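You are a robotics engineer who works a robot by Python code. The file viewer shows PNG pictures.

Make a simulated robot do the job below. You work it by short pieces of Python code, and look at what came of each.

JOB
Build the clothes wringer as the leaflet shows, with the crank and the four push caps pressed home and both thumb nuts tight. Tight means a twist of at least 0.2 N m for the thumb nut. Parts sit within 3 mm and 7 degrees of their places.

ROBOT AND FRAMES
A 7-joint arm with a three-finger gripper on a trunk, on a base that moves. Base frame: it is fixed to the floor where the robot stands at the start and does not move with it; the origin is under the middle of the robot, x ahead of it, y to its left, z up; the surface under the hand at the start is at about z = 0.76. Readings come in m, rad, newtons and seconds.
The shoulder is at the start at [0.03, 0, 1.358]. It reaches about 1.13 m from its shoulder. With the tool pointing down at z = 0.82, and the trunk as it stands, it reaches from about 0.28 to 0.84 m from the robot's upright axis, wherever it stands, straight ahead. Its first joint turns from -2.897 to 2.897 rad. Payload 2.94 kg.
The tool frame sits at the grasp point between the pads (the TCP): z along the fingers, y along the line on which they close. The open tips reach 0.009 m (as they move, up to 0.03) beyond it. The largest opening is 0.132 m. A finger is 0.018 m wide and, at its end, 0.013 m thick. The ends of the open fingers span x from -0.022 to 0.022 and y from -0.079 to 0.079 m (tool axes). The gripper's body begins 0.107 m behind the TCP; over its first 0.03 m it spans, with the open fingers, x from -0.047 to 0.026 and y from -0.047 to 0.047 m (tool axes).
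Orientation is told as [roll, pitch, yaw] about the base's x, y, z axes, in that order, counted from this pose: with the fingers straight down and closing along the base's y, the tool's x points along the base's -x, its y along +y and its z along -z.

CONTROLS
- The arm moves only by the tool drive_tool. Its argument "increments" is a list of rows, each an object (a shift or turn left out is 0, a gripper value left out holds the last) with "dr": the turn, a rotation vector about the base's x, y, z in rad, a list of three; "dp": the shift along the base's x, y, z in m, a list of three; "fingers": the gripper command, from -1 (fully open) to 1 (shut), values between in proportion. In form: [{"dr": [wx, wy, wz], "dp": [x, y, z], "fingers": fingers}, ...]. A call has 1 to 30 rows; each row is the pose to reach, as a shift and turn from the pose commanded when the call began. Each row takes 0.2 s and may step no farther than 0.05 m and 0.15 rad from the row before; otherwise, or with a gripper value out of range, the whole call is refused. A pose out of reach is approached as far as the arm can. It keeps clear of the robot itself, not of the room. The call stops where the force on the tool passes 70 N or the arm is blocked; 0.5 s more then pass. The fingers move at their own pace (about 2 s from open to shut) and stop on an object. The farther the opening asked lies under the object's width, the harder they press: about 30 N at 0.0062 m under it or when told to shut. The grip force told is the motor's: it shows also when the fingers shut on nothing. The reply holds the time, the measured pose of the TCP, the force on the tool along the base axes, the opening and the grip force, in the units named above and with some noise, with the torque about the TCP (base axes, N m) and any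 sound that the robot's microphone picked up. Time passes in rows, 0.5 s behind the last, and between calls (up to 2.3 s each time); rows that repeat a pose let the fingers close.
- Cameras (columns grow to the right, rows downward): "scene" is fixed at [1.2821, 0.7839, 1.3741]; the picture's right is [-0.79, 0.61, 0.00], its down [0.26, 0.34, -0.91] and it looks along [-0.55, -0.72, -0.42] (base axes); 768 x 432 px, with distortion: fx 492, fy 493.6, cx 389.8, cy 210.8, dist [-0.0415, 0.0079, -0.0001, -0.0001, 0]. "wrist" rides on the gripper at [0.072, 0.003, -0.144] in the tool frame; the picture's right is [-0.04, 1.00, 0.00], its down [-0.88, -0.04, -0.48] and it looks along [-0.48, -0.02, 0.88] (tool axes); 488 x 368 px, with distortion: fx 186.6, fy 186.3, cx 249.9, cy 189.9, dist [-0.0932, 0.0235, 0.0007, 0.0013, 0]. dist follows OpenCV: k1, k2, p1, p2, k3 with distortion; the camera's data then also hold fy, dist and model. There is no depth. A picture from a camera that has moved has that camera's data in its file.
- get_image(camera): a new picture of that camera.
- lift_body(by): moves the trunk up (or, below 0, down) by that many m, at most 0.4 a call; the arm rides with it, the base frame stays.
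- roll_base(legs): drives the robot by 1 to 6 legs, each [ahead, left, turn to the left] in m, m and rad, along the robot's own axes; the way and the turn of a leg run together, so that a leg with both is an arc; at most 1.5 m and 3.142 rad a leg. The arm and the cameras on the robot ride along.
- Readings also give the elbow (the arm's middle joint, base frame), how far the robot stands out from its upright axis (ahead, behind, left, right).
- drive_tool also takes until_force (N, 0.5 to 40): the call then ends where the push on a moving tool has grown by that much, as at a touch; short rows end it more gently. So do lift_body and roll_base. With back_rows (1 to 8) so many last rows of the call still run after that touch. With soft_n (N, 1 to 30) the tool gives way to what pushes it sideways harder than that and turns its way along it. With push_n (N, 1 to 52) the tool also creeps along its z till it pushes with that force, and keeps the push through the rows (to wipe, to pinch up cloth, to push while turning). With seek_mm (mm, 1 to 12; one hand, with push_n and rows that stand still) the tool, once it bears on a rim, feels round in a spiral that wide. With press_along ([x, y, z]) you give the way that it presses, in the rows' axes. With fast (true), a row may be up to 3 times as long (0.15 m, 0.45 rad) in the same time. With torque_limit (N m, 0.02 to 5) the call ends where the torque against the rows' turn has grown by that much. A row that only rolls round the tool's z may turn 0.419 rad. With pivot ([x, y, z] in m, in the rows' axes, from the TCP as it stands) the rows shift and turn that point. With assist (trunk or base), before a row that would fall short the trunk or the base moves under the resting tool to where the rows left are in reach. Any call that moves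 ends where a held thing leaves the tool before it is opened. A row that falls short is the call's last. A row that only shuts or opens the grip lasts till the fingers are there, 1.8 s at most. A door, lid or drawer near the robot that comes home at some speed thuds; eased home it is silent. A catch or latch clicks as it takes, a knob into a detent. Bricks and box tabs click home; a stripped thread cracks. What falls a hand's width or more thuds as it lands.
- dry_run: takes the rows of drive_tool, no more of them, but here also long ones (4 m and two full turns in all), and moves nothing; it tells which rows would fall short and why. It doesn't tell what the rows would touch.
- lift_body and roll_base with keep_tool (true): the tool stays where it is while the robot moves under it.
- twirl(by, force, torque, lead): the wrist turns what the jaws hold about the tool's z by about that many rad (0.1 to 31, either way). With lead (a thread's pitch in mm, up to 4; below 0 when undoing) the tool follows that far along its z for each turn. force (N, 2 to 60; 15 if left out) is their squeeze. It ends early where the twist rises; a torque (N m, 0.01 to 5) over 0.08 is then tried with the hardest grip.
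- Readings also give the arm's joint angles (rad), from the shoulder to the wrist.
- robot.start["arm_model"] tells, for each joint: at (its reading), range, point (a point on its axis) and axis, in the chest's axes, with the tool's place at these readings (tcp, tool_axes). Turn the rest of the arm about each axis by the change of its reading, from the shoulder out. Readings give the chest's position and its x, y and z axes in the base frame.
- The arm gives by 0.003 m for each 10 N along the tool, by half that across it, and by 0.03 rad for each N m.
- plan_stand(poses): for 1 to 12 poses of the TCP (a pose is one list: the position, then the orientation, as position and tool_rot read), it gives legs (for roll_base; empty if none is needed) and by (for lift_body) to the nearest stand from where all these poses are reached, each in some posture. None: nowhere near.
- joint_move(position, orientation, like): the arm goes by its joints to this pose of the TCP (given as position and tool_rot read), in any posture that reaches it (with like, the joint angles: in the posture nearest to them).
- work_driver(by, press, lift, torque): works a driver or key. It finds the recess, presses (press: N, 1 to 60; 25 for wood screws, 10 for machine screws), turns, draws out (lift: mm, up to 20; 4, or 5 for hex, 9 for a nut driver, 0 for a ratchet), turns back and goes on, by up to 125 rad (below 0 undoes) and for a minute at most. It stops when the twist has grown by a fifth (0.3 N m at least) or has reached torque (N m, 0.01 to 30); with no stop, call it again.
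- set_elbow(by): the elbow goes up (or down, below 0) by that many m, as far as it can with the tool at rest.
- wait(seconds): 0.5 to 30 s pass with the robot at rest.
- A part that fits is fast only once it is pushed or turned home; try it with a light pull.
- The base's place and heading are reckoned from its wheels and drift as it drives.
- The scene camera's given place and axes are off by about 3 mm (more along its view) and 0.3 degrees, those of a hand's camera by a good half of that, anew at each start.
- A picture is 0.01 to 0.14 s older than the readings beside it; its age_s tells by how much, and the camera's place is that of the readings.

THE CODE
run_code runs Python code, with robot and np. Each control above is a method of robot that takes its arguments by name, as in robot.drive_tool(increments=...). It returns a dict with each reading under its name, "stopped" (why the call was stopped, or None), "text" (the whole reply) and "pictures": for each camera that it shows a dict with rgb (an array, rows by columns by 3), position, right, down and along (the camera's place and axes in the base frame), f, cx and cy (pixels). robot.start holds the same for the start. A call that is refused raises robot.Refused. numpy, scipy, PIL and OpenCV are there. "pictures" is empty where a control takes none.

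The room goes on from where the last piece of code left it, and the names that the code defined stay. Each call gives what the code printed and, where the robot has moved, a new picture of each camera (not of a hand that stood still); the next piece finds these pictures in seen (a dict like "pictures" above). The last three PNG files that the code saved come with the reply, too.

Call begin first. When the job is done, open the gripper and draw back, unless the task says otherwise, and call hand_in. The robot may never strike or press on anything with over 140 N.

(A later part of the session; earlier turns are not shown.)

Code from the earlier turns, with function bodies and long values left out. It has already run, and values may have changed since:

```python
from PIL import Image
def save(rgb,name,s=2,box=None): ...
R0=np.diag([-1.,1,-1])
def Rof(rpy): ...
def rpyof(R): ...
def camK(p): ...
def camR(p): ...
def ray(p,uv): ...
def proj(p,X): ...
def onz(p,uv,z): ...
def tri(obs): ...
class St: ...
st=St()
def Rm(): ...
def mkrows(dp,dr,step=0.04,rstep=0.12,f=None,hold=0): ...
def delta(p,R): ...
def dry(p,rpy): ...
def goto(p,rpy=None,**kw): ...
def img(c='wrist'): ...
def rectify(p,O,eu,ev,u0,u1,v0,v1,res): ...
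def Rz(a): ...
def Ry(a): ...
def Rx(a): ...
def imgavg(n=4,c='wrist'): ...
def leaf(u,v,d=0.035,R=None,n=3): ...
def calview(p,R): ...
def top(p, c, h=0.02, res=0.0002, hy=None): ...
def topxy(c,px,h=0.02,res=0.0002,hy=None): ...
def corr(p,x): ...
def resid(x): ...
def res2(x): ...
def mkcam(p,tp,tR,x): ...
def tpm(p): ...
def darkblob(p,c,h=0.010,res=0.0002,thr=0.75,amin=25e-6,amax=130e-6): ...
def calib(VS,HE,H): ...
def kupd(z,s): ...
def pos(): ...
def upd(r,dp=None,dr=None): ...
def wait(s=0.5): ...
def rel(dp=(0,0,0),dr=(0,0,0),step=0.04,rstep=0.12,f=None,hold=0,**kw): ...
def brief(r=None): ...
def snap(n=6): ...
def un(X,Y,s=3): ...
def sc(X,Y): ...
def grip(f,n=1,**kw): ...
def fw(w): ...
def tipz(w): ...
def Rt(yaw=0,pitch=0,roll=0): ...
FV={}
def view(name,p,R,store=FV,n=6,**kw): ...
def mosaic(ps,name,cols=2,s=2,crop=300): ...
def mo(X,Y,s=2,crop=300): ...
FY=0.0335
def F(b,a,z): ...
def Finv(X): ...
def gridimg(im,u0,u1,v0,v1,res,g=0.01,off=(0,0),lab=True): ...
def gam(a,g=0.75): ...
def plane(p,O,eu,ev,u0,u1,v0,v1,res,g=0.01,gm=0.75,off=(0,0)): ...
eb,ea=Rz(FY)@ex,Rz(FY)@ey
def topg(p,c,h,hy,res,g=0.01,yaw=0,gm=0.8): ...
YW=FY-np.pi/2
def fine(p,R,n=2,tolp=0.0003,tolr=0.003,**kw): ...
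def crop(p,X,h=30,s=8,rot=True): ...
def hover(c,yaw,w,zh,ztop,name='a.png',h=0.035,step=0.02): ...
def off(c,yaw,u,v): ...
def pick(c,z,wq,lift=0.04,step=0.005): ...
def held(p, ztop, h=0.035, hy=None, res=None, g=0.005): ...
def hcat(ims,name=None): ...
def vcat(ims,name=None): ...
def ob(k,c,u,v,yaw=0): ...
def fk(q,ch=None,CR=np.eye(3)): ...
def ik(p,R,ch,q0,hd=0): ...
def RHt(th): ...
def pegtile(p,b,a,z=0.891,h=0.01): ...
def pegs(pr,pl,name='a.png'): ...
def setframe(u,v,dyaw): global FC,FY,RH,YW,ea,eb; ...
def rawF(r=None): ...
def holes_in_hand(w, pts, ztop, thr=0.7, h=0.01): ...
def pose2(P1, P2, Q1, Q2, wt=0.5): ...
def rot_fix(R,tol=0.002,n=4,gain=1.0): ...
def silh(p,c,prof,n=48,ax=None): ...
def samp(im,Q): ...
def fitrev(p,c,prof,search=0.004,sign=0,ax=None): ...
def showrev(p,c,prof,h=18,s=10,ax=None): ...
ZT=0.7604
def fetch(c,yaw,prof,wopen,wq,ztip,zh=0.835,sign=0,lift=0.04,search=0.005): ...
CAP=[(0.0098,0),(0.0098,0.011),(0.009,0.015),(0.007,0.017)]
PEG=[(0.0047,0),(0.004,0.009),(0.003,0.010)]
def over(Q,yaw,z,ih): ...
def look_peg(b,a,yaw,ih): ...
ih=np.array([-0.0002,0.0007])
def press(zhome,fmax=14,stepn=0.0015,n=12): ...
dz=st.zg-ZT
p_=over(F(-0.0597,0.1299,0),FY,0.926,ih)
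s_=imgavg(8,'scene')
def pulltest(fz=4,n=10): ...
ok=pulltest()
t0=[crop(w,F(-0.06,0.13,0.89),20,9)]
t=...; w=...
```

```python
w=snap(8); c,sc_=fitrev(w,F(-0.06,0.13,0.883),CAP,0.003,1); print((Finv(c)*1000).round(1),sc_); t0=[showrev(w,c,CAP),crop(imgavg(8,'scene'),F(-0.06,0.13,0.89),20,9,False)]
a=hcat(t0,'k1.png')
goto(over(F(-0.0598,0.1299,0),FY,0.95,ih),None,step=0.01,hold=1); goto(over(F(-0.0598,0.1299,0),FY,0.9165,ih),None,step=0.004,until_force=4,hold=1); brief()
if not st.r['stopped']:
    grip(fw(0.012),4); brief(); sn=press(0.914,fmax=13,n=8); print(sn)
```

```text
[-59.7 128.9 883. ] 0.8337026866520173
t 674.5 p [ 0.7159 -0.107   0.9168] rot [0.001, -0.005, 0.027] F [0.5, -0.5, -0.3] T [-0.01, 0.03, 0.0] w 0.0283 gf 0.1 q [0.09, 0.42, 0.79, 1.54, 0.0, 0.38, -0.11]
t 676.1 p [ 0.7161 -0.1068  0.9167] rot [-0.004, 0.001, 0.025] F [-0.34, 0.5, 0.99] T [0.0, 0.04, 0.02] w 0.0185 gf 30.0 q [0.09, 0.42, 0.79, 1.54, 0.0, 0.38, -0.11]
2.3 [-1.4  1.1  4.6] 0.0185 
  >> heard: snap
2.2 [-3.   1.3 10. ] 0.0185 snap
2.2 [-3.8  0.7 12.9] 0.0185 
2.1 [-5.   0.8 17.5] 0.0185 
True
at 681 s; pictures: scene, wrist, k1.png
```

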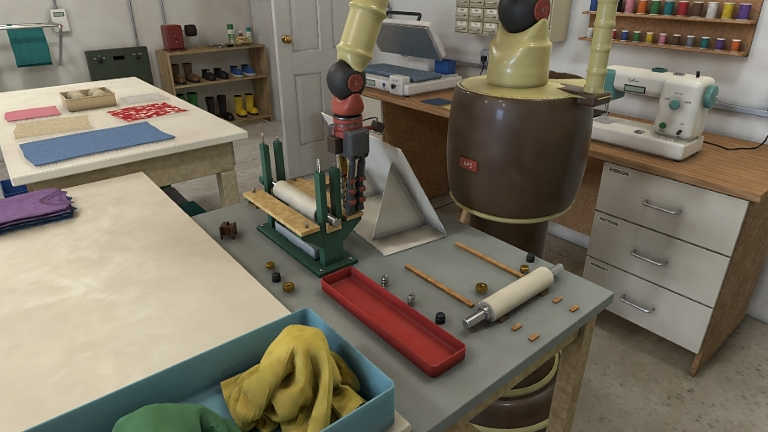

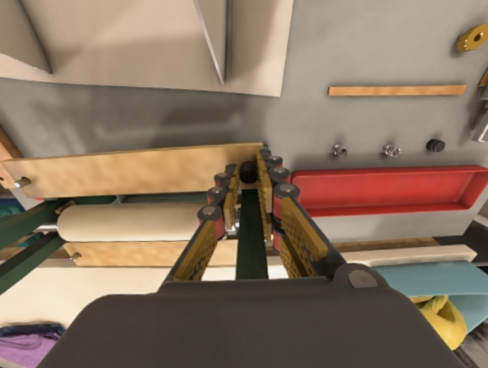

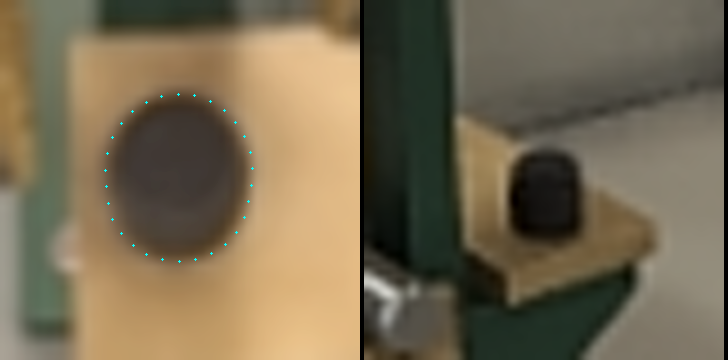

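```python
def letgo(wopen,up=0.07,keep=4):
    fz=rawF()[2]
    if fz>keep+1: rel([0,0,(fz-keep)*0.0003],step=0.002,hold=2)
    print('release at',rawF().round(1)); grip(fw(wopen),3); rel([0,0,0.02],step=0.005); rel([0,0,up-0.02],step=0.02,hold=1)
letgo(0.029)
goto([0.715,0.0,1.02],step=0.03); goto([0.72,0.21,0.92],Rt(FY),step=0.03)
w,t=fetch([0.721,0.211],FY,CAP,0.030,0.011,0.7635,sign=1); a=hcat(t,'k1.png')
```

```text
release at [-3.4  0.7  7.4]
seen at [0.7243 0.208  0.7604] shift [ 3.3 -3.   0. ] 0.72
t 697.6 p [0.7239 0.2076 0.7914] rot [0.004, -0.004, 0.034] F [0.2, -0.2, -0.4] T [0.02, -0.01, 0.01] w 0.0298 gf 0.0 q [-0.48, 0.81, 0.73, 1.21, 0.01, 0.37, 0.44]
t 699.1 p [0.7235 0.2076 0.7914] rot [0.004, -0.002, 0.034] F [0.13, -0.06, 0.02] T [-0.02, 0.02, 0.02] w 0.0181 gf 21.4 q [-0.48, 0.81, 0.73, 1.21, 0.0, 0.38, 0.44]
t 700.5 p [0.7235 0.2076 0.8313] rot [0.004, -0.002, 0.034] F [-0.22, -0.24, 0.32] T [0.02, 0.02, 0.02] w 0.0181 gf 21.0 q [-0.48, 0.73, 0.73, 1.27, 0.0, 0.41, 0.44]
in hand [-0.9   0.7  31.01] 0.45
at 701 s; pictures: scene, wrist, k1.png
```

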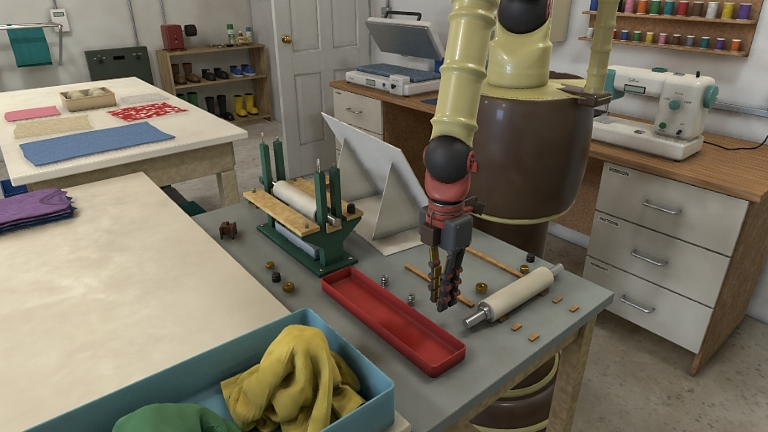

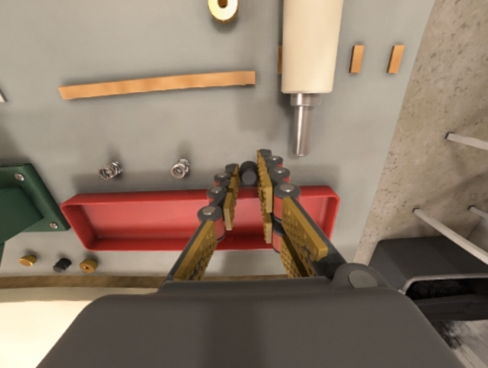

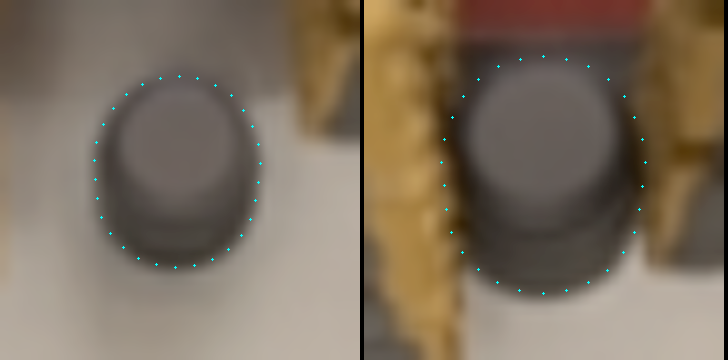

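```python
def put_cap(b,a,yaw,ih):
    dz=st.zg-ZT
    w,c,t=look_peg(b,a,yaw,ih)
    Q=0.6*c+0.4*F(b,a,0.881)+0.0002*eb
    goto(over(Q,yaw,0.8955+dz,ih),None,step=0.008,hold=1)
    rel([0,0,-0.018],step=0.001,until_force=4); ab=pos()[2]-dz-0.881; print('above home',round(ab*1000,1),rawF())
    sn='heard: snap' in st.r['text']
    if ab<0.0065: sn=press(0.881+dz,fmax=11.5) or sn
    print('snapped',sn)
    if sn:
        letgo(0.029); w=snap(6); t.append(crop(w,F(b,a,0.89),18,10))
    return sn,t
ih=np.array([-0.0003,0.0007])
goto([0.73,0.15,1.0],step=0.03); goto([0.73,0.0,1.09],step=0.03); goto(F(-0.06,-0.13,1.09),Rt(FY),step=0.035)
sn,t=put_cap(-0.06,-0.13,FY,ih); a=hcat(t,'k1.png')
```

```text
peg [ -59.7 -131.2  881. ] 1.53
t 714.3 p [ 0.722  -0.3667  0.964 ] rot [0.005, 0.0, 0.027] F [0.19, -0.2, -0.11] T [0.03, 0.01, 0.0] w 0.0181 gf 21.0 q [0.53, 0.51, 0.65, 1.38, 0.01, 0.59, -0.56]
  >> stopped in row 16: the force on the tool changed by as much as was asked; the commanded pose now lies on the row's line, as far along as the tool got
above home 0.5 [ 2.4 -0.5  0.1]
0.4 [ 2.2 -1.6  1.8] 0.0181 
0.4 [ 1.  -0.6  6.7] 0.0181 
  >> heard: snap
0.5 [-0.4  0.3  9.3] 0.0181 snap
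0.5 [-2.1  1.1 13.8] 0.0181 
snapped True
release at [-0.3  0.6  8.3]
at 729 s; pictures: scene, wrist, k1.png
```

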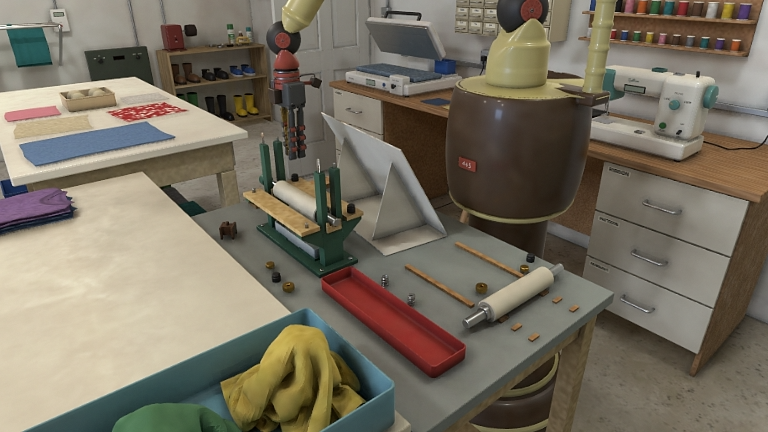

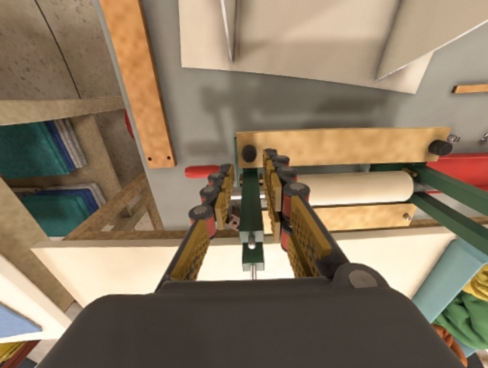

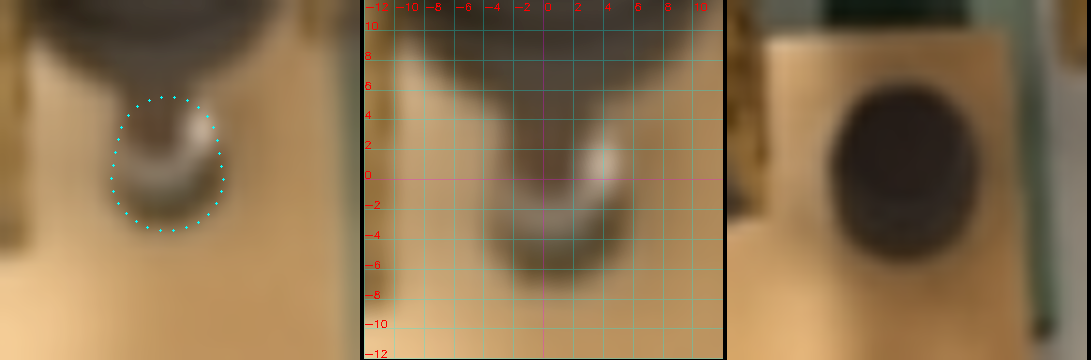

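```python
rel([0,0,0.11],step=0.03); goto([0.90,-0.16,1.10],Rt(YW)); view('s0',[0.91,-0.16,0.95],Rt(YW),step=0.025)
a=topg(FV['s0'],[0.91,-0.13,0.772],0.03,0.09,0.00015,g=0.01); Image.fromarray(a).save('k2.png')
c3,sc_=fitrev(FV['s0'],[0.910,-0.128,ZT],CAP,0.007,1); print(c3,sc_)
```

```text
t 737.2 p [ 0.9098 -0.1599  0.9481] rot [-0.005, 0.001, -1.544] F [-0.22, 0.18, -0.2] T [-0.01, -0.01, 0.05] w 0.0283 gf 0.0 q [0.14, 0.81, 0.49, 1.06, 0.0, 0.78, 1.41]
[ 0.9099 -0.1295  0.7604] 0.7986259169377754
at 737 s; pictures: scene, wrist, k2.png
```

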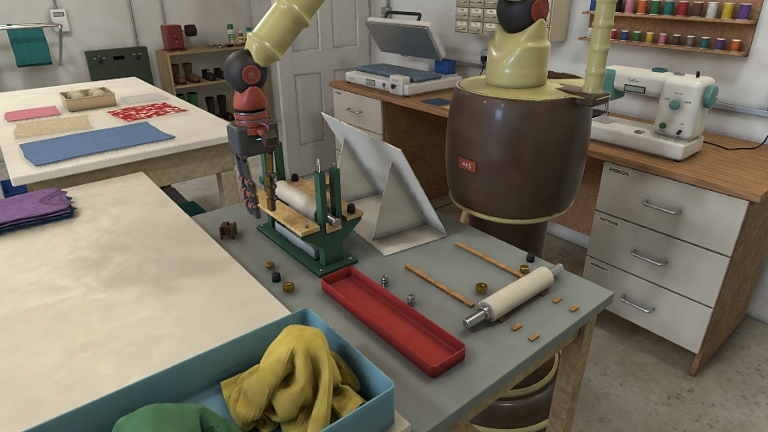

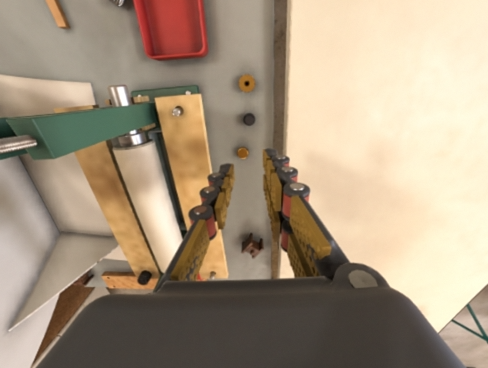

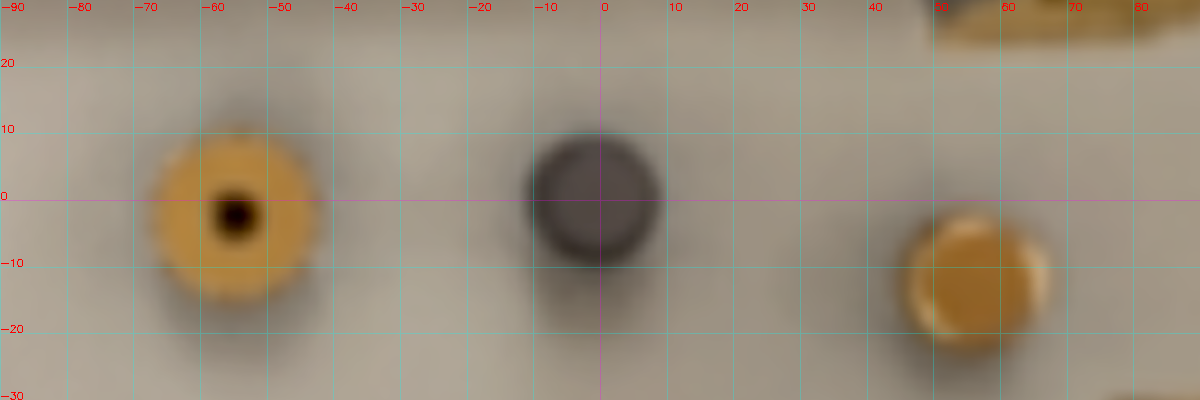

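```python
goto([c3[0],c3[1],0.93],Rt(YW),step=0.02)
w,t0=fetch(c3,YW,CAP,0.030,0.010,0.7635,sign=1)
if w is not None:
    yF=FY-np.radians(28)
    goto([0.91,-0.13,1.09],step=0.03); goto(F(0.07,-0.13,1.09),Rt(yF),step=0.035)
    sn,t=put_cap(0.06,-0.13,yF,ih); a=hcat(t0+t,'k1.png')
```

```text
seen at [ 0.9107 -0.1294  0.7604] shift [0.8 0.1 0. ] 0.81
t 746.7 p [ 0.9106 -0.1299  0.7911] rot [0.004, 0.005, -1.547] F [0.4, 0.4, -0.8] T [-0.01, 0.02, 0.01] w 0.0301 gf 0.0 q [0.1, 1.1, 0.5, 0.89, 0.01, 0.64, 1.44]
t 748.5 p [ 0.9108 -0.13    0.7911] rot [0.002, 0.005, -1.548] F [0.22, -0.13, 0.1] T [0.02, 0.01, 0.0] w 0.0186 gf 22.8 q [0.1, 1.1, 0.5, 0.89, 0.01, 0.65, 1.44]
t 749.9 p [ 0.9107 -0.1297  0.8311] rot [0.002, 0.005, -1.548] F [-0.29, -0.26, 0.64] T [-0.01, 0.0, 0.0] w 0.0186 gf 22.2 q [0.1, 1.01, 0.51, 0.95, 0.01, 0.67, 1.44]
in hand [-0.7   1.   30.65] 0.75
peg [  60.7 -129.7  881. ] 1.79
t 762.4 p [ 0.8422 -0.364   0.9644] rot [0.005, 0.008, -0.465] F [0.13, 0.04, 0.38] T [0.0, -0.04, -0.02] w 0.0186 gf 22.0 q [0.44, 0.77, 0.49, 1.09, 0.01, 0.78, 0.02]
  >> stopped in row 8: the force on the tool changed by as much as was asked; the commanded pose now lies on the row's line, as far along as the tool got
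above home 9.6 [ 0.8 -0.9  2.3]
snapped False
at 766 s; pictures: scene, wrist, k1.png
```

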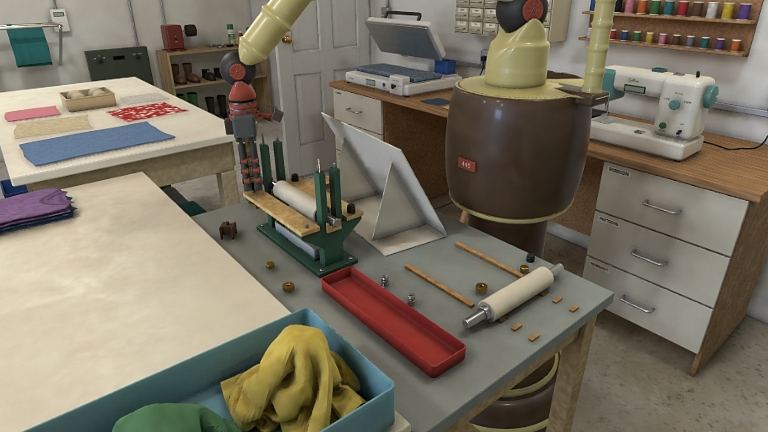

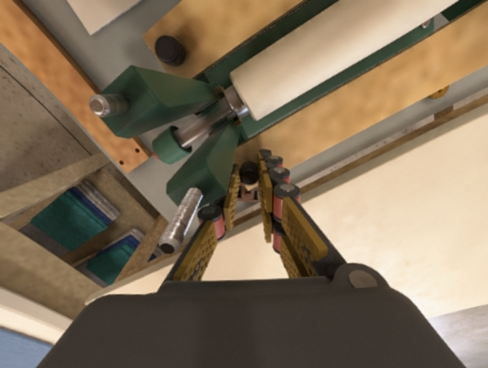

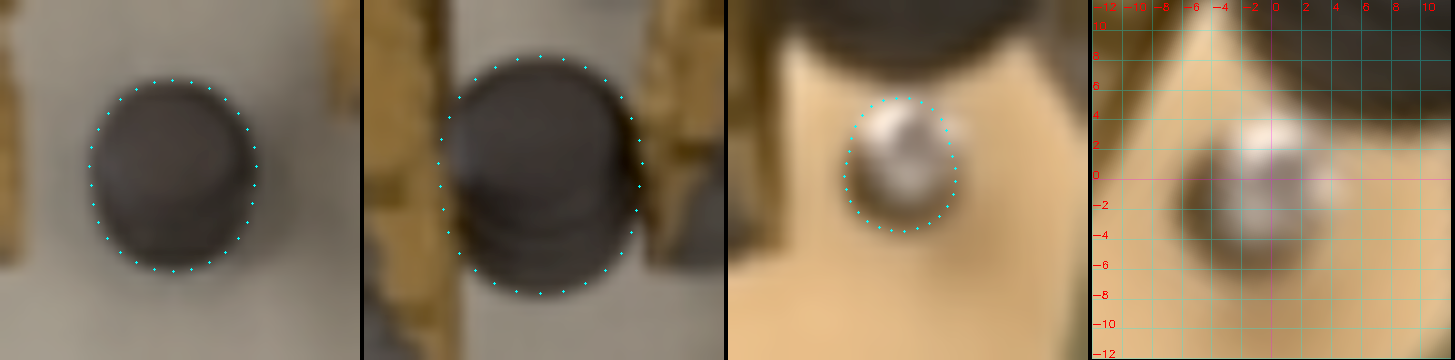

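```python
dz=st.zg-ZT
rel([0,0,0.003],hold=1); rel([0.0004,-0.001,0],hold=1)
rel([0,0,-0.016],step=0.001,until_force=4); ab=pos()[2]-dz-0.881; print('above home',round(ab*1000,1),rawF())
if ab<0.0065:
    sn=press(0.881+dz,fmax=11.5)
    if sn: letgo(0.029); w=snap(6); a=hcat([crop(w,F(0.06,-0.13,0.89),18,10)],'k1.png')
```

```text
>> stopped in row 8: the force on the tool changed by as much as was asked; the commanded pose now lies on the row's line, as far along as the tool got
above home 8.8 [-0.7 -0.4 -0.4]
at 769 s; pictures: scene, wrist
```

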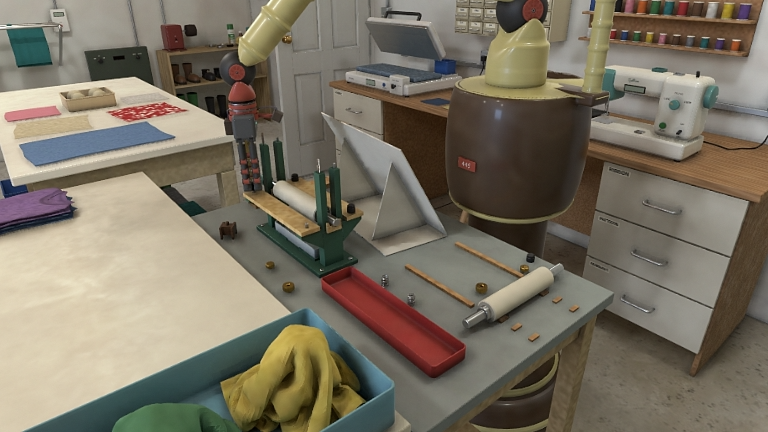

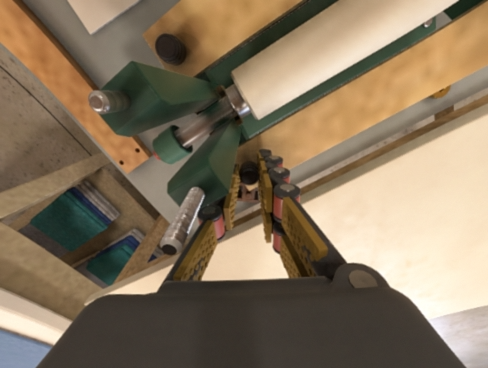

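```python
w=snap(12); A=w['tR']@R0; X=w['tp']+w['tR']@np.array([0,0.0005,st.zg-ZT]); c2,sc_=fitrev(w,X,CAP,0.002,1,ax=A); print((Finv(c2)*1000).round(1),w['tR'].T@(c2-w['tp'])); brief()
a=hcat([showrev(w,c2,CAP,ax=A),pegtile(w,-0.02,-0.13,1.013),pegtile(w,0.02,-0.13,1.031),topg(w,F(0.06,-0.13,0.881),0.035,0.035,0.00013,g=0.005,yaw=FY)],'k1.png')
```

```text
[  62.  -130.9  890.5] [-0.0004  0.001   0.0307]
t 769.3 p [ 0.8438 -0.3648  0.9211] rot [0.004, 0.008, -0.465] F [-0.7, -0.4, -0.4] T [-0.03, 0.01, -0.04] w 0.0186 gf 22.5 q [0.44, 0.84, 0.5, 1.06, 0.01, 0.74, 0.02]
at 769 s; pictures: k1.png
```

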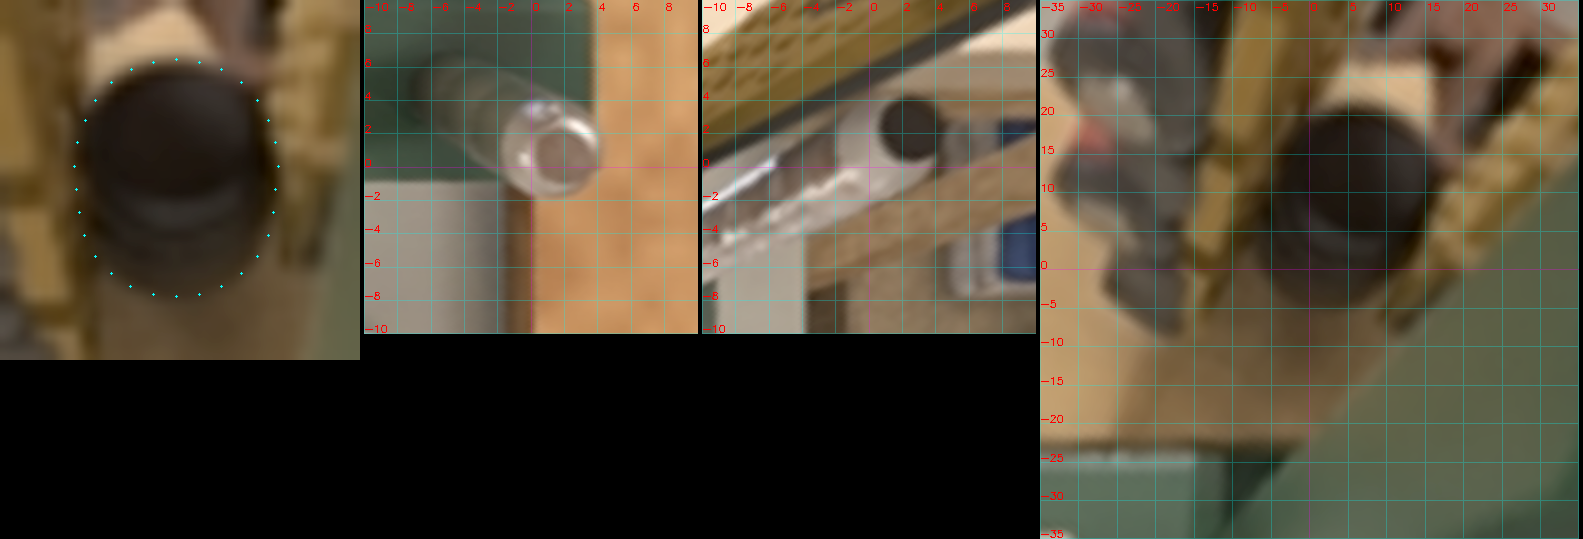

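```python
rel([0,0,0.003],hold=1); rel(-0.0008*eb-0.0001*ea,hold=2)
rel([0,0,-0.016],step=0.001,until_force=4); ab=pos()[2]-dz-0.881; print('above home',round(ab*1000,1),rawF()); brief()
if ab>0.0065:
    r=robot.drive_tool(increments=[dict(dp=[0,0,0])]*3,push_n=10,seek_mm=2); upd(r); print(r['text']); ab=pos()[2]-dz-0.881; print('above home',round(ab*1000,1))
```

```text
>> heard: snap | stopped in row 14: the force on the tool changed by as much as was asked; the commanded pose now lies on the row's line, as far along as the tool got
above home 2.2 [ 2.  -2.3  0.1]
t 773.8 p [ 0.8428 -0.3639  0.9139] rot [0.004, 0.007, -0.464] F [2.0, -2.3, 0.1] T [-0.05, -0.06, 0.05] w 0.0186 gf 22.2 q [0.44, 0.85, 0.5, 1.05, 0.01, 0.73, 0.02]
at 774 s; pictures: scene, wrist
```

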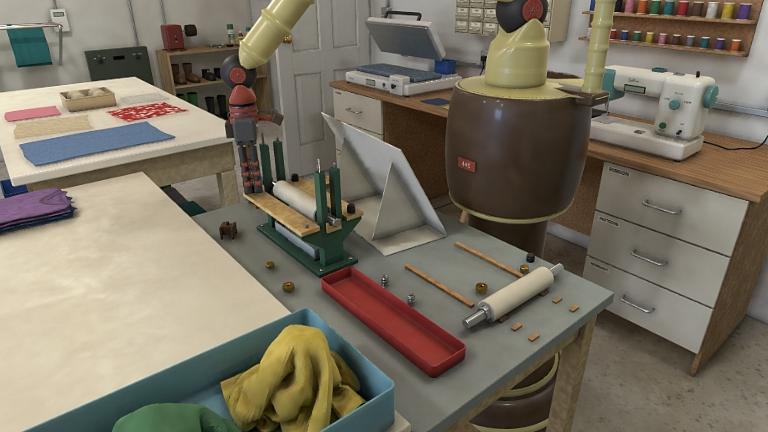

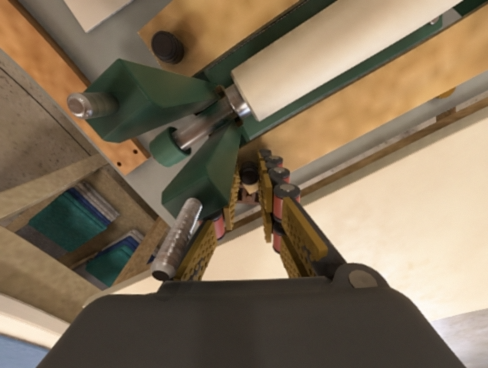

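```python
press(0.881+dz,fmax=11); letgo(0.028); w=snap(6); t0=[crop(w,F(0.06,-0.13,0.89),18,10)]
rel([0,0,0.11],step=0.03); goto([0.72,0.05,1.10],Rt(-0.7),step=0.04); goto([0.50,0.2,1.0],Rt(-0.7),step=0.04); view('s1',[0.42,0.17,0.90],Rt(-0.7),step=0.025)
c4,sc_=fitrev(FV['s1'],[0.392,0.180,ZT],CAP,0.008,1); print(c4,sc_); a=hcat(t0+[showrev(FV['s1'],c4,CAP)],'k1.png')
```

```text
2.1 [ 0.6 -1.6  4.3] 0.0186 
2.1 [-1.8 -1.9  6.4] 0.0186 
2.1 [-4.  -2.1 10.7] 0.0186 
2.1 [-5.  -1.4 12.6] 0.0186 
release at [-3.8 -2.3  9.2]
t 792.8 p [0.42   0.1698 0.9006] rot [0.003, -0.001, -0.7] F [-0.16, -0.24, -0.27] T [-0.02, 0.01, -0.02] w 0.0274 gf 0.1 q [-0.82, 0.16, 1.0, 1.94, 0.01, 0.03, 1.51]
[0.3919 0.1741 0.7604] 0.8986433681312543
at 793 s; pictures: scene, wrist, k1.png
```

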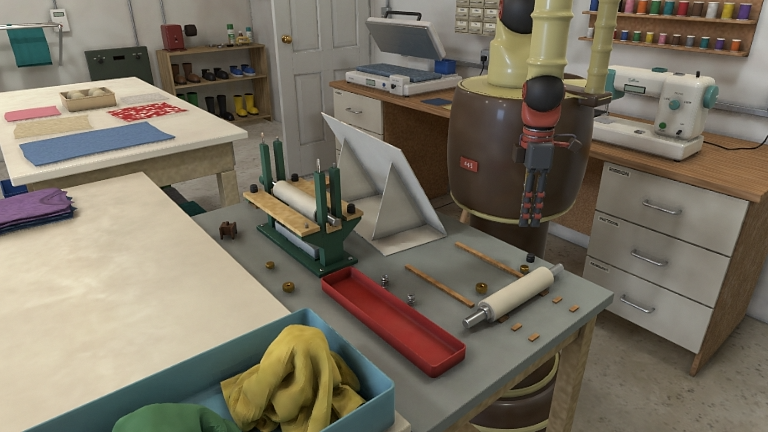

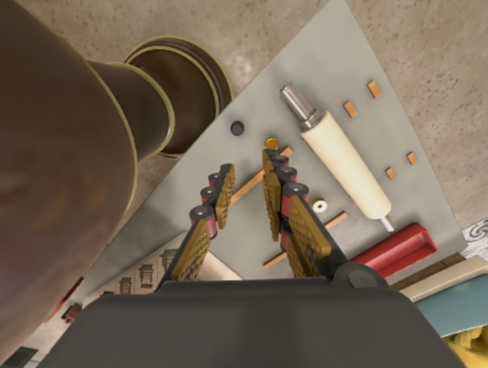

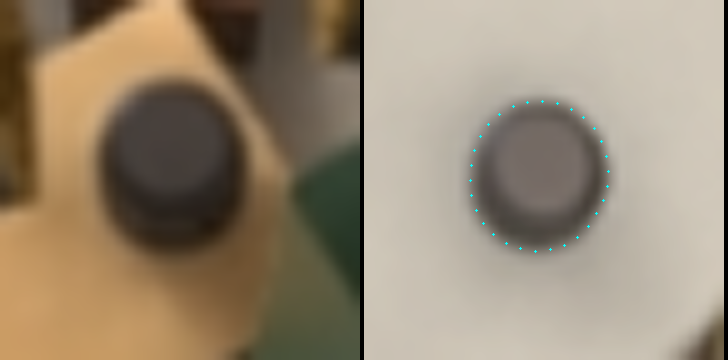

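```python
r=dry([c4[0],c4[1],0.791],[0,0,-0.7])
if 'every row is in reach' in r['text']:
    w,t0=fetch(c4,-0.7,CAP,0.029,0.010,0.7635,sign=1)
    if w is not None:
        ih=np.array([-0.0003,0.5*(0.0008+st.inhand[1])])
        goto([0.48,0.19,0.98],step=0.025); goto([0.70,0.12,1.09],Rt(yF),step=0.035); goto(F(0.07,0.13,1.09),Rt(yF),step=0.035)
        w,c,t=look_peg(0.06,0.13,yF,ih); t.append(pegtile(w,-0.02,0.13,1.013)); a=hcat(t0+t,'k1.png')
```

```text
every row is in reach
seen at [0.392  0.1742 0.7604] shift [0.1 0.1 0. ] 0.89
t 800.8 p [0.3921 0.174  0.791 ] rot [-0.001, -0.001, -0.7] F [0.0, -0.4, -0.4] T [-0.02, 0.0, 0.01] w 0.0293 gf 0.2 q [-0.89, 0.48, 1.11, 1.71, -0.0, -0.17, 1.6]
t 802.6 p [0.3924 0.1741 0.791 ] rot [-0.001, -0.001, -0.7] F [-0.01, 0.0, -0.06] T [0.02, 0.01, 0.01] w 0.0189 gf 23.0 q [-0.89, 0.48, 1.11, 1.71, -0.0, -0.16, 1.6]
t 803.9 p [0.3921 0.1737 0.8305] rot [-0.003, -0.001, -0.7] F [-0.5, -0.27, 0.41] T [0.02, 0.02, 0.0] w 0.0189 gf 23.0 q [-0.89, 0.38, 1.08, 1.8, -0.0, -0.12, 1.6]
in hand [ 0.    0.7  30.59] 0.8
peg [ 61.2 130.4 881. ] 1.91
t 816.8 p [ 0.8346 -0.1038  0.9637] rot [0.001, 0.002, -0.458] F [0.01, 0.2, -0.16] T [0.02, 0.01, -0.03] w 0.0189 gf 22.9 q [0.07, 0.7, 0.54, 1.33, 0.0, 0.57, 0.39]
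at 817 s; pictures: scene, wrist, k1.png
```

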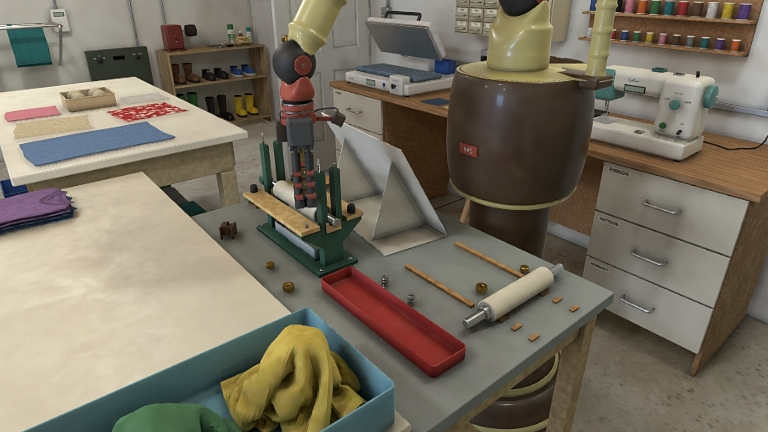

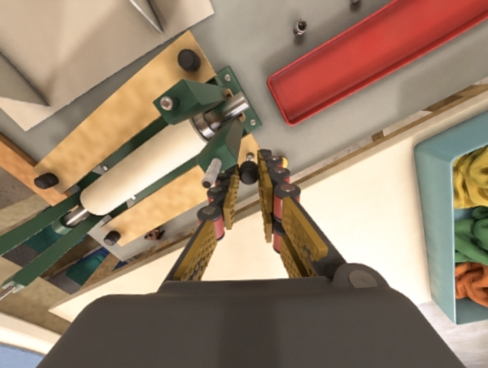

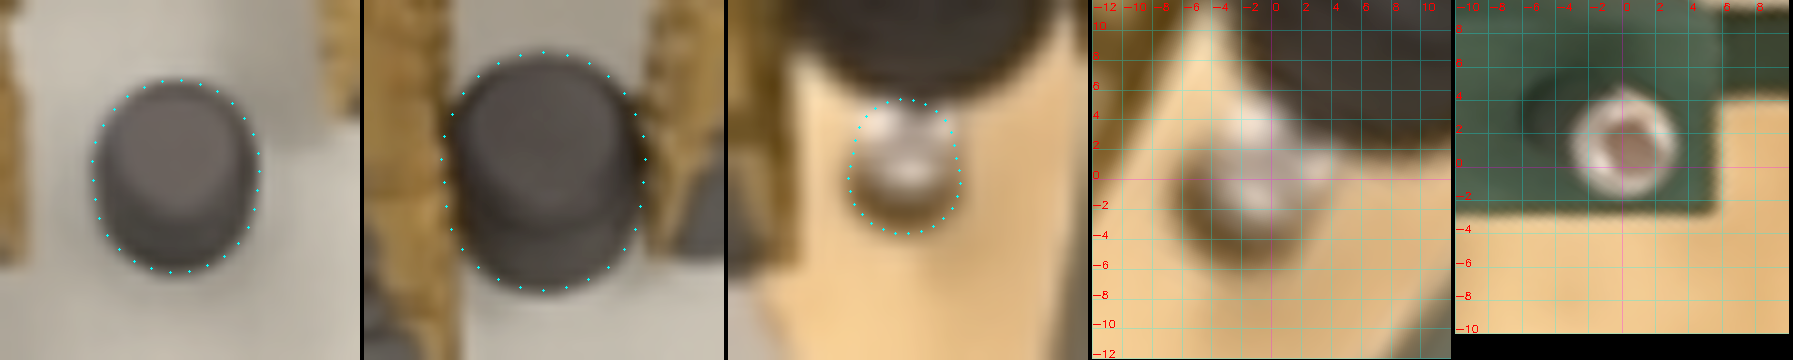

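```python
dz=st.zg-ZT
goto(over(F(0.0612,0.1298,0),yF,0.8955+dz,ih),None,step=0.008,hold=1)
rel([0,0,-0.018],step=0.001,until_force=4); ab=pos()[2]-dz-0.881; print('above home',round(ab*1000,1),rawF()); sn='heard: snap' in st.r['text']
if ab>0.0065:
    r=robot.drive_tool(increments=[dict(dp=[0,0,0])]*3,push_n=10,seek_mm=2); upd(r); print(r['text']); ab=pos()[2]-dz-0.881; print('above home',round(ab*1000,1)); sn='snap' in r['text']
if ab<0.0065:
    sn=press(0.881+dz,fmax=11) or sn
    print(sn)
    if sn: letgo(0.028); rel([0,0,0.11],step=0.03)
s_=imgavg(8,'scene'); a=hcat([crop(s_,F(0,0,0.90),75,6,False)],'k1.png')
```

```text
>> stopped in row 9: the force on the tool changed by as much as was asked; the commanded pose now lies on the row's line, as far along as the tool got
above home 8.8 [ 0.1 -1.2  0.5]
clock: 822.9
position: [0.8378, -0.1047, 0.9135]
tool_rot: [-0.003, 0.015, -0.461]
wrist_force: [-1.9, -0.7, 0.9]
mean force: [-0.6, -1.16, 5.22]
wrist_torque: [-0.01, 0.05, 0.03]
gripper_width: 0.0189
gripper_force: 22.5
joint angles: [0.068, 0.799, 0.543, 1.264, 0.009, 0.543, 0.387]
elbow: [0.5876, -0.0903, 1.5209]
joints allow a turn about the tool's z of: [2.618, -3.316]
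the tool went since the first touch: [0.0005, -0.0005, 0.0003]
trunk travel left (down, up): [-0.417, 0.123]
robot x, y, heading: [0.1743, -0.065, 0.002]
stands out: [0.724, 0.277, 0.275, 0.27]
chest position: [0.1796, -0.0641, 1.3521]
chest axes: [[1.0, 0.0013, -0.0059], [-0.0013, 1.0, -0.0005], [0.0059, 0.0006, 1.0]]
heard: snap
stopped in row 3: it sank and bears again, or is held from two sides; the commanded pose is now the measured one
above home 1.9
1.9 [-0.9 -1.   3.7] 0.0189 
1.8 [-2.2 -0.8  7.8] 0.0189 
1.8 [-2.9 -0.4 11.2] 0.0182 
True
release at [-3.4  0.   7.6]
at 833 s; pictures: scene, wrist, k1.png
```

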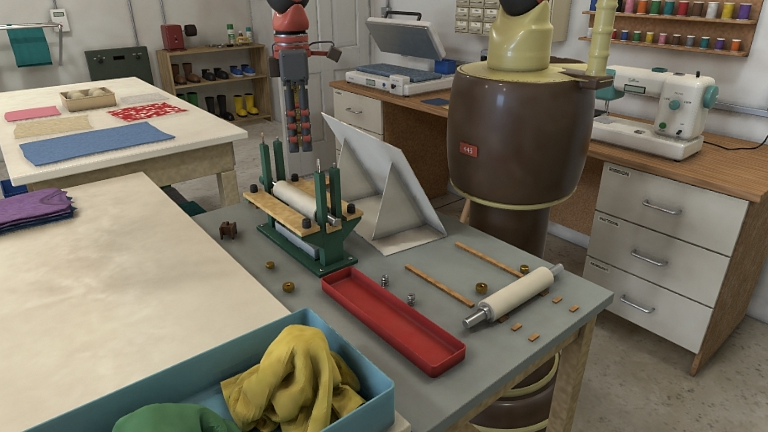

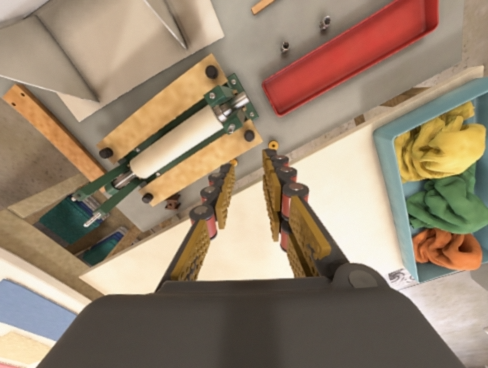

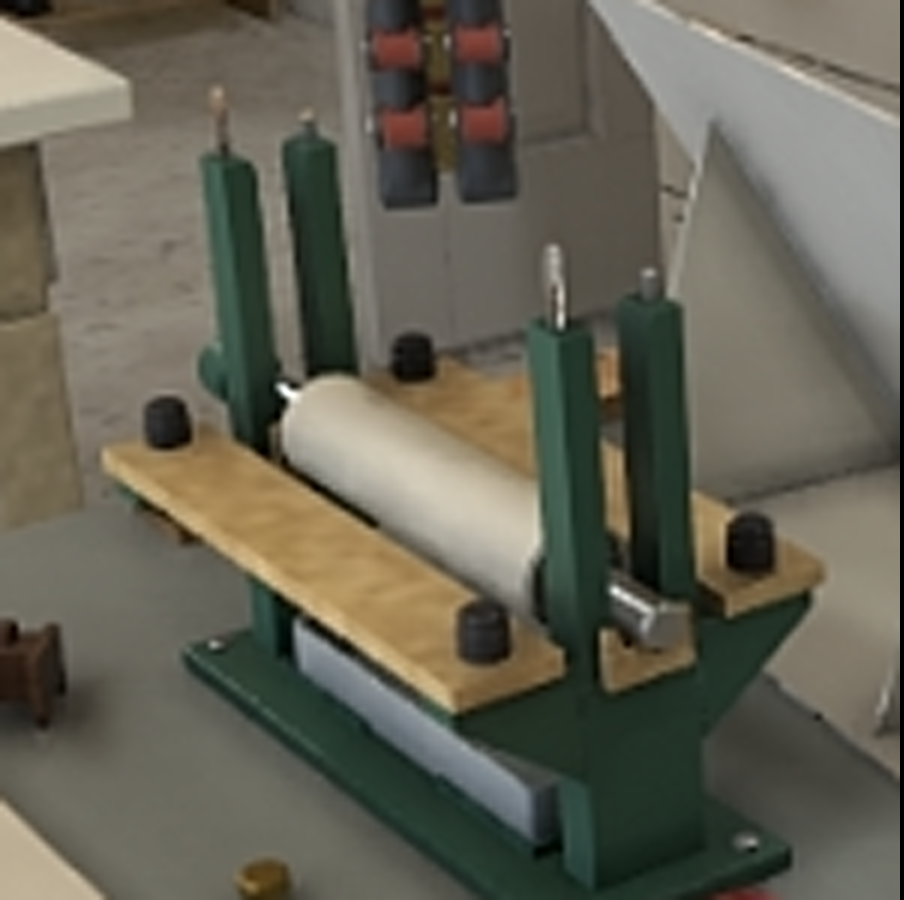

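```python
setframe(0.5,0.6,0.0)
cR2=np.array([0.550,0.260,0]); yR=0.028
goto([0.70,0.2,1.08],Rt(yR),f=fw(0.058)); goto(cR2+[0,0,0.92],Rt(yR),step=0.03); goto(cR2+[0,0,0.86],Rt(yR),step=0.02); fine(cR2+[0,0,0.86],Rt(yR),n=1); w=snap(8); brief()
a=hcat([topg(w,off(cR2,yR,0,-95)+[0,0,0.7835],0.03,0.035,0.00012,g=0.005,yaw=yR),topg(w,off(cR2,yR,0,100)+[0,0,0.7835],0.03,0.035,0.00012,g=0.005,yaw=yR)],'k1.png')
```

```text
[ 0.7797 -0.2351  0.    ] 0.025500000000000002
t 839.0 p [0.5504 0.2601 0.8604] rot [0.0, 0.001, 0.022] F [0.26, -0.26, 0.32] T [0.0, 0.03, 0.02] w 0.0575 gf 0.0 q [-0.74, 0.62, 0.79, 1.56, 0.02, 0.17, 0.71]
at 839 s; pictures: scene, wrist, k1.png
```

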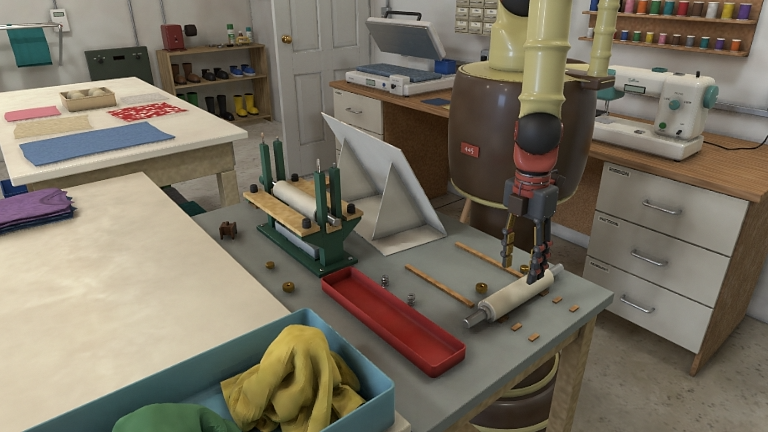

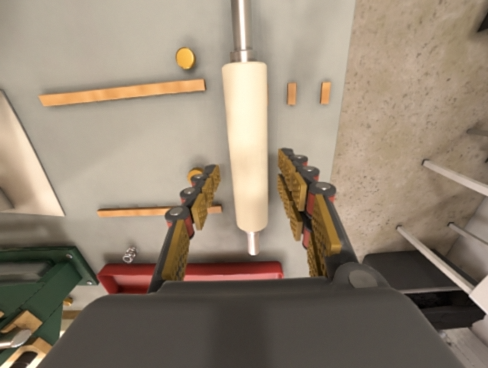

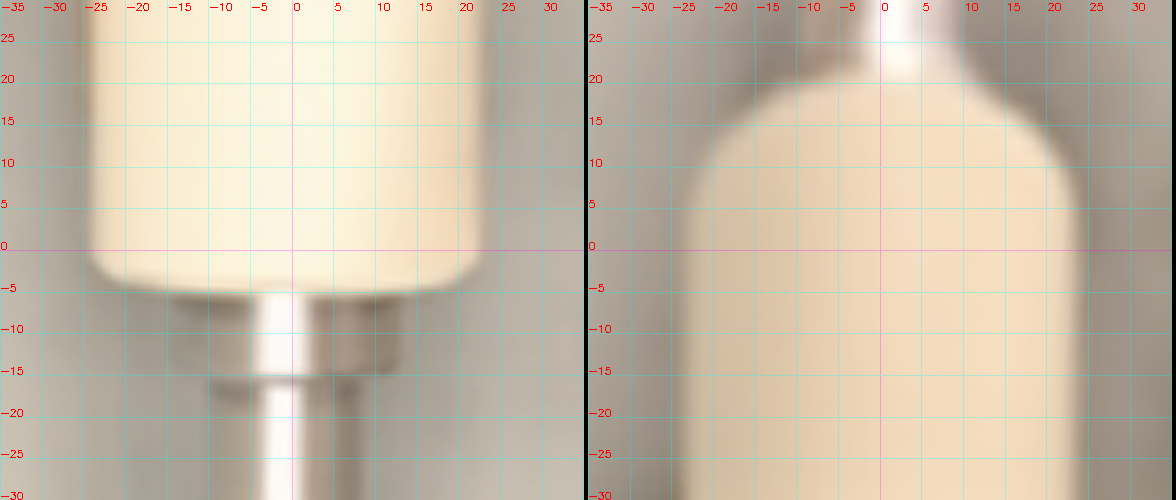

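```python
rel(dr=[0,0,0.004])
w=pick(off(cR2,yR,-0.5,2.2),0.7985,0.036,lift=0.06,step=0.004)
if w is not None:
    goto([0.62,0.25,1.0],step=0.025); goto([0.72,0.2,1.11],step=0.025)
    goto([0.78,0.0,1.11],Rt(FY+np.pi/2),step=0.025,rstep=0.1); goto(F(0,0,1.11),Rt(FY+np.pi/2),step=0.025)
    fine(F(0,0,1.065),Rt(FY+np.pi/2),step=0.015); w=snap(8); brief(); za=pos()[2]+0.7835-st.zg
    a=hcat([topg(w,F(0,-0.125,1.002),0.035,0.03,0.00012,g=0.005,yaw=FY),topg(w,F(0,-0.105,za),0.035,0.025,0.00012,g=0.005,yaw=FY),topg(w,F(0,0.09,za),0.035,0.02,0.00012,g=0.005,yaw=FY)],'k1.png')
```

```text
t 843.4 p [0.5509 0.2609 0.7981] rot [0.0, 0.001, 0.022] F [-0.6, 0.4, 0.4] T [0.0, -0.01, 0.0] w 0.0575 gf 0.0 q [-0.74, 0.76, 0.8, 1.44, 0.02, 0.12, 0.7]
t 845.2 p [0.551  0.2606 0.7982] rot [0.002, 0.004, 0.032] F [-0.5, 0.78, 0.09] T [-0.05, -0.19, -0.09] w 0.045 gf 27.1 q [-0.74, 0.76, 0.8, 1.44, 0.03, 0.12, 0.69]
t 847.1 p [0.5514 0.2606 0.858 ] rot [0.001, 0.004, 0.032] F [-0.11, 0.13, -8.47] T [0.03, 0.02, 0.0] w 0.045 gf 27.0 q [-0.74, 0.62, 0.79, 1.55, 0.01, 0.18, 0.7]
t 859.8 p [ 0.7797 -0.2359  1.0648] rot [0.004, -0.006, 1.598] F [0.12, 0.2, -9.24] T [0.01, 0.0, -0.01] w 0.045 gf 27.6 q [0.29, 0.46, 0.55, 1.47, 0.01, 0.66, -1.89]
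at 860 s; pictures: scene, wrist, k1.png
```

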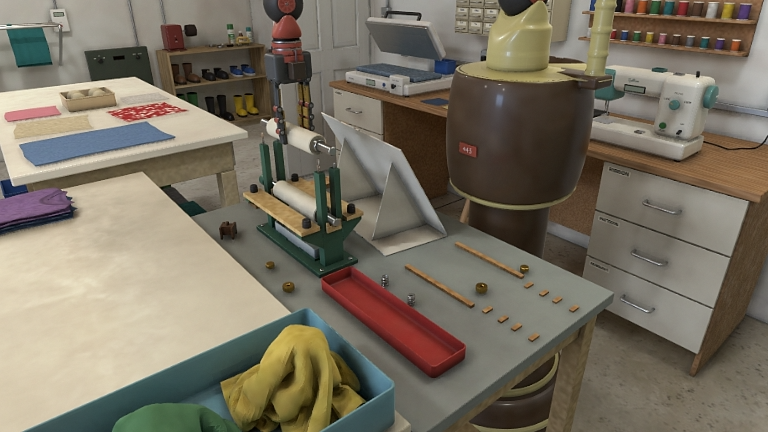

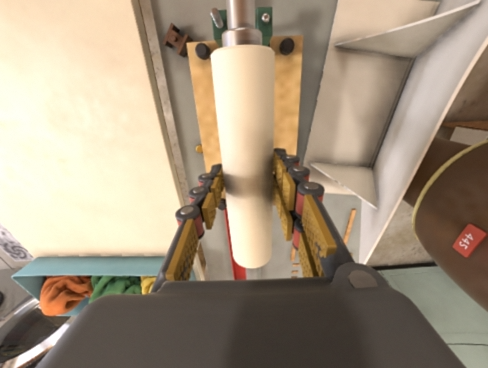

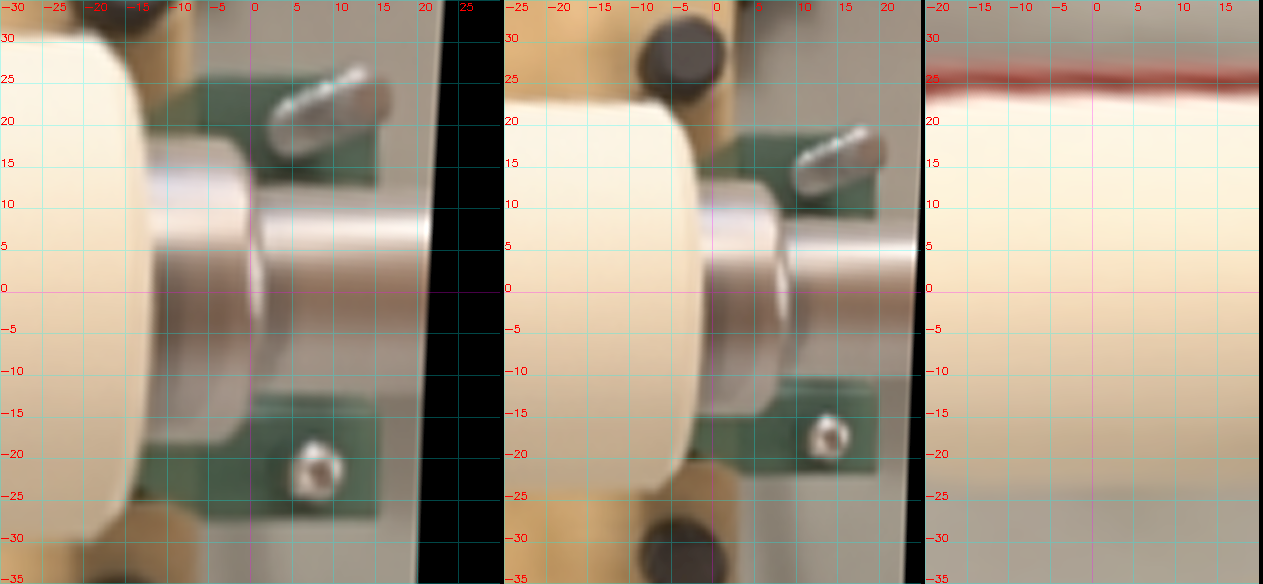

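```python
rel([0,0,1.0-pos()[2]],step=0.004,until_force=4); brief()
if not st.r['stopped']:
    rel([0,0,0.958-pos()[2]],step=0.005,until_force=4,hold=1); brief()
    if not st.r['stopped']:
        rel([0,0,-0.02],step=0.001,until_force=7); brief()
        if abs(pos()[2]-0.946)<0.004:
            rel([0,0,-0.001],hold=3); print(rawF()); grip(fw(0.062),3); rel([0,0,0.03],step=0.008); rel([0,0,0.10],step=0.025); grip(-1,2)
            view('g0',F(0.071,-0.115,1.06),Rt(FY)); view('g1',F(0.071,0.112,1.06),Rt(FY))
            a=hcat([topg(FV['g1'],F(0,0.125,0.931),0.035,0.045,0.00012,g=0.005,yaw=FY),topg(FV['g0'],F(0,-0.125,0.931),0.035,0.045,0.00012,g=0.005,yaw=FY)],'k1.png')
```

```text
t 863.7 p [ 0.7797 -0.2359  0.9994] rot [-0.003, -0.001, 1.597] F [-0.3, -0.6, -9.0] T [-0.04, -0.05, 0.0] w 0.045 gf 26.9 q [0.29, 0.55, 0.59, 1.43, 0.0, 0.56, -1.89]
t 865.9 p [ 0.7803 -0.2363  0.9581] rot [-0.001, -0.001, 1.602] F [-0.1, -0.6, -8.4] T [0.0, 0.02, 0.01] w 0.045 gf 27.6 q [0.29, 0.62, 0.61, 1.39, 0.01, 0.51, -1.9]
  >> stopped in row 17: the force on the tool changed by as much as was asked; the commanded pose now lies on the row's line, as far along as the tool got
t 869.7 p [ 0.7805 -0.2354  0.9463] rot [0.0, 0.002, 1.599] F [-0.4, 0.9, -5.5] T [0.2, 0.04, 0.13] w 0.045 gf 27.4 q [0.29, 0.65, 0.61, 1.37, -0.0, 0.5, -1.88]
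[-0.69  0.25 -6.48]
t 880.1 p [ 0.8523 -0.349   1.0599] rot [-0.001, -0.002, 0.023] F [0.18, -0.35, -0.02] T [-0.02, 0.0, -0.02] w 0.1317 gf 0.1 q [0.42, 0.71, 0.43, 1.16, 0.0, 0.83, -0.44]
t 882.9 p [ 0.8494 -0.1208  1.0596] rot [-0.001, 0.006, 0.022] F [-0.27, 0.51, -0.06] T [0.03, 0.03, 0.01] w 0.1317 gf 0.0 q [0.09, 0.57, 0.51, 1.33, -0.0, 0.74, -0.11]
at 883 s; pictures: scene, wrist, k1.png
```

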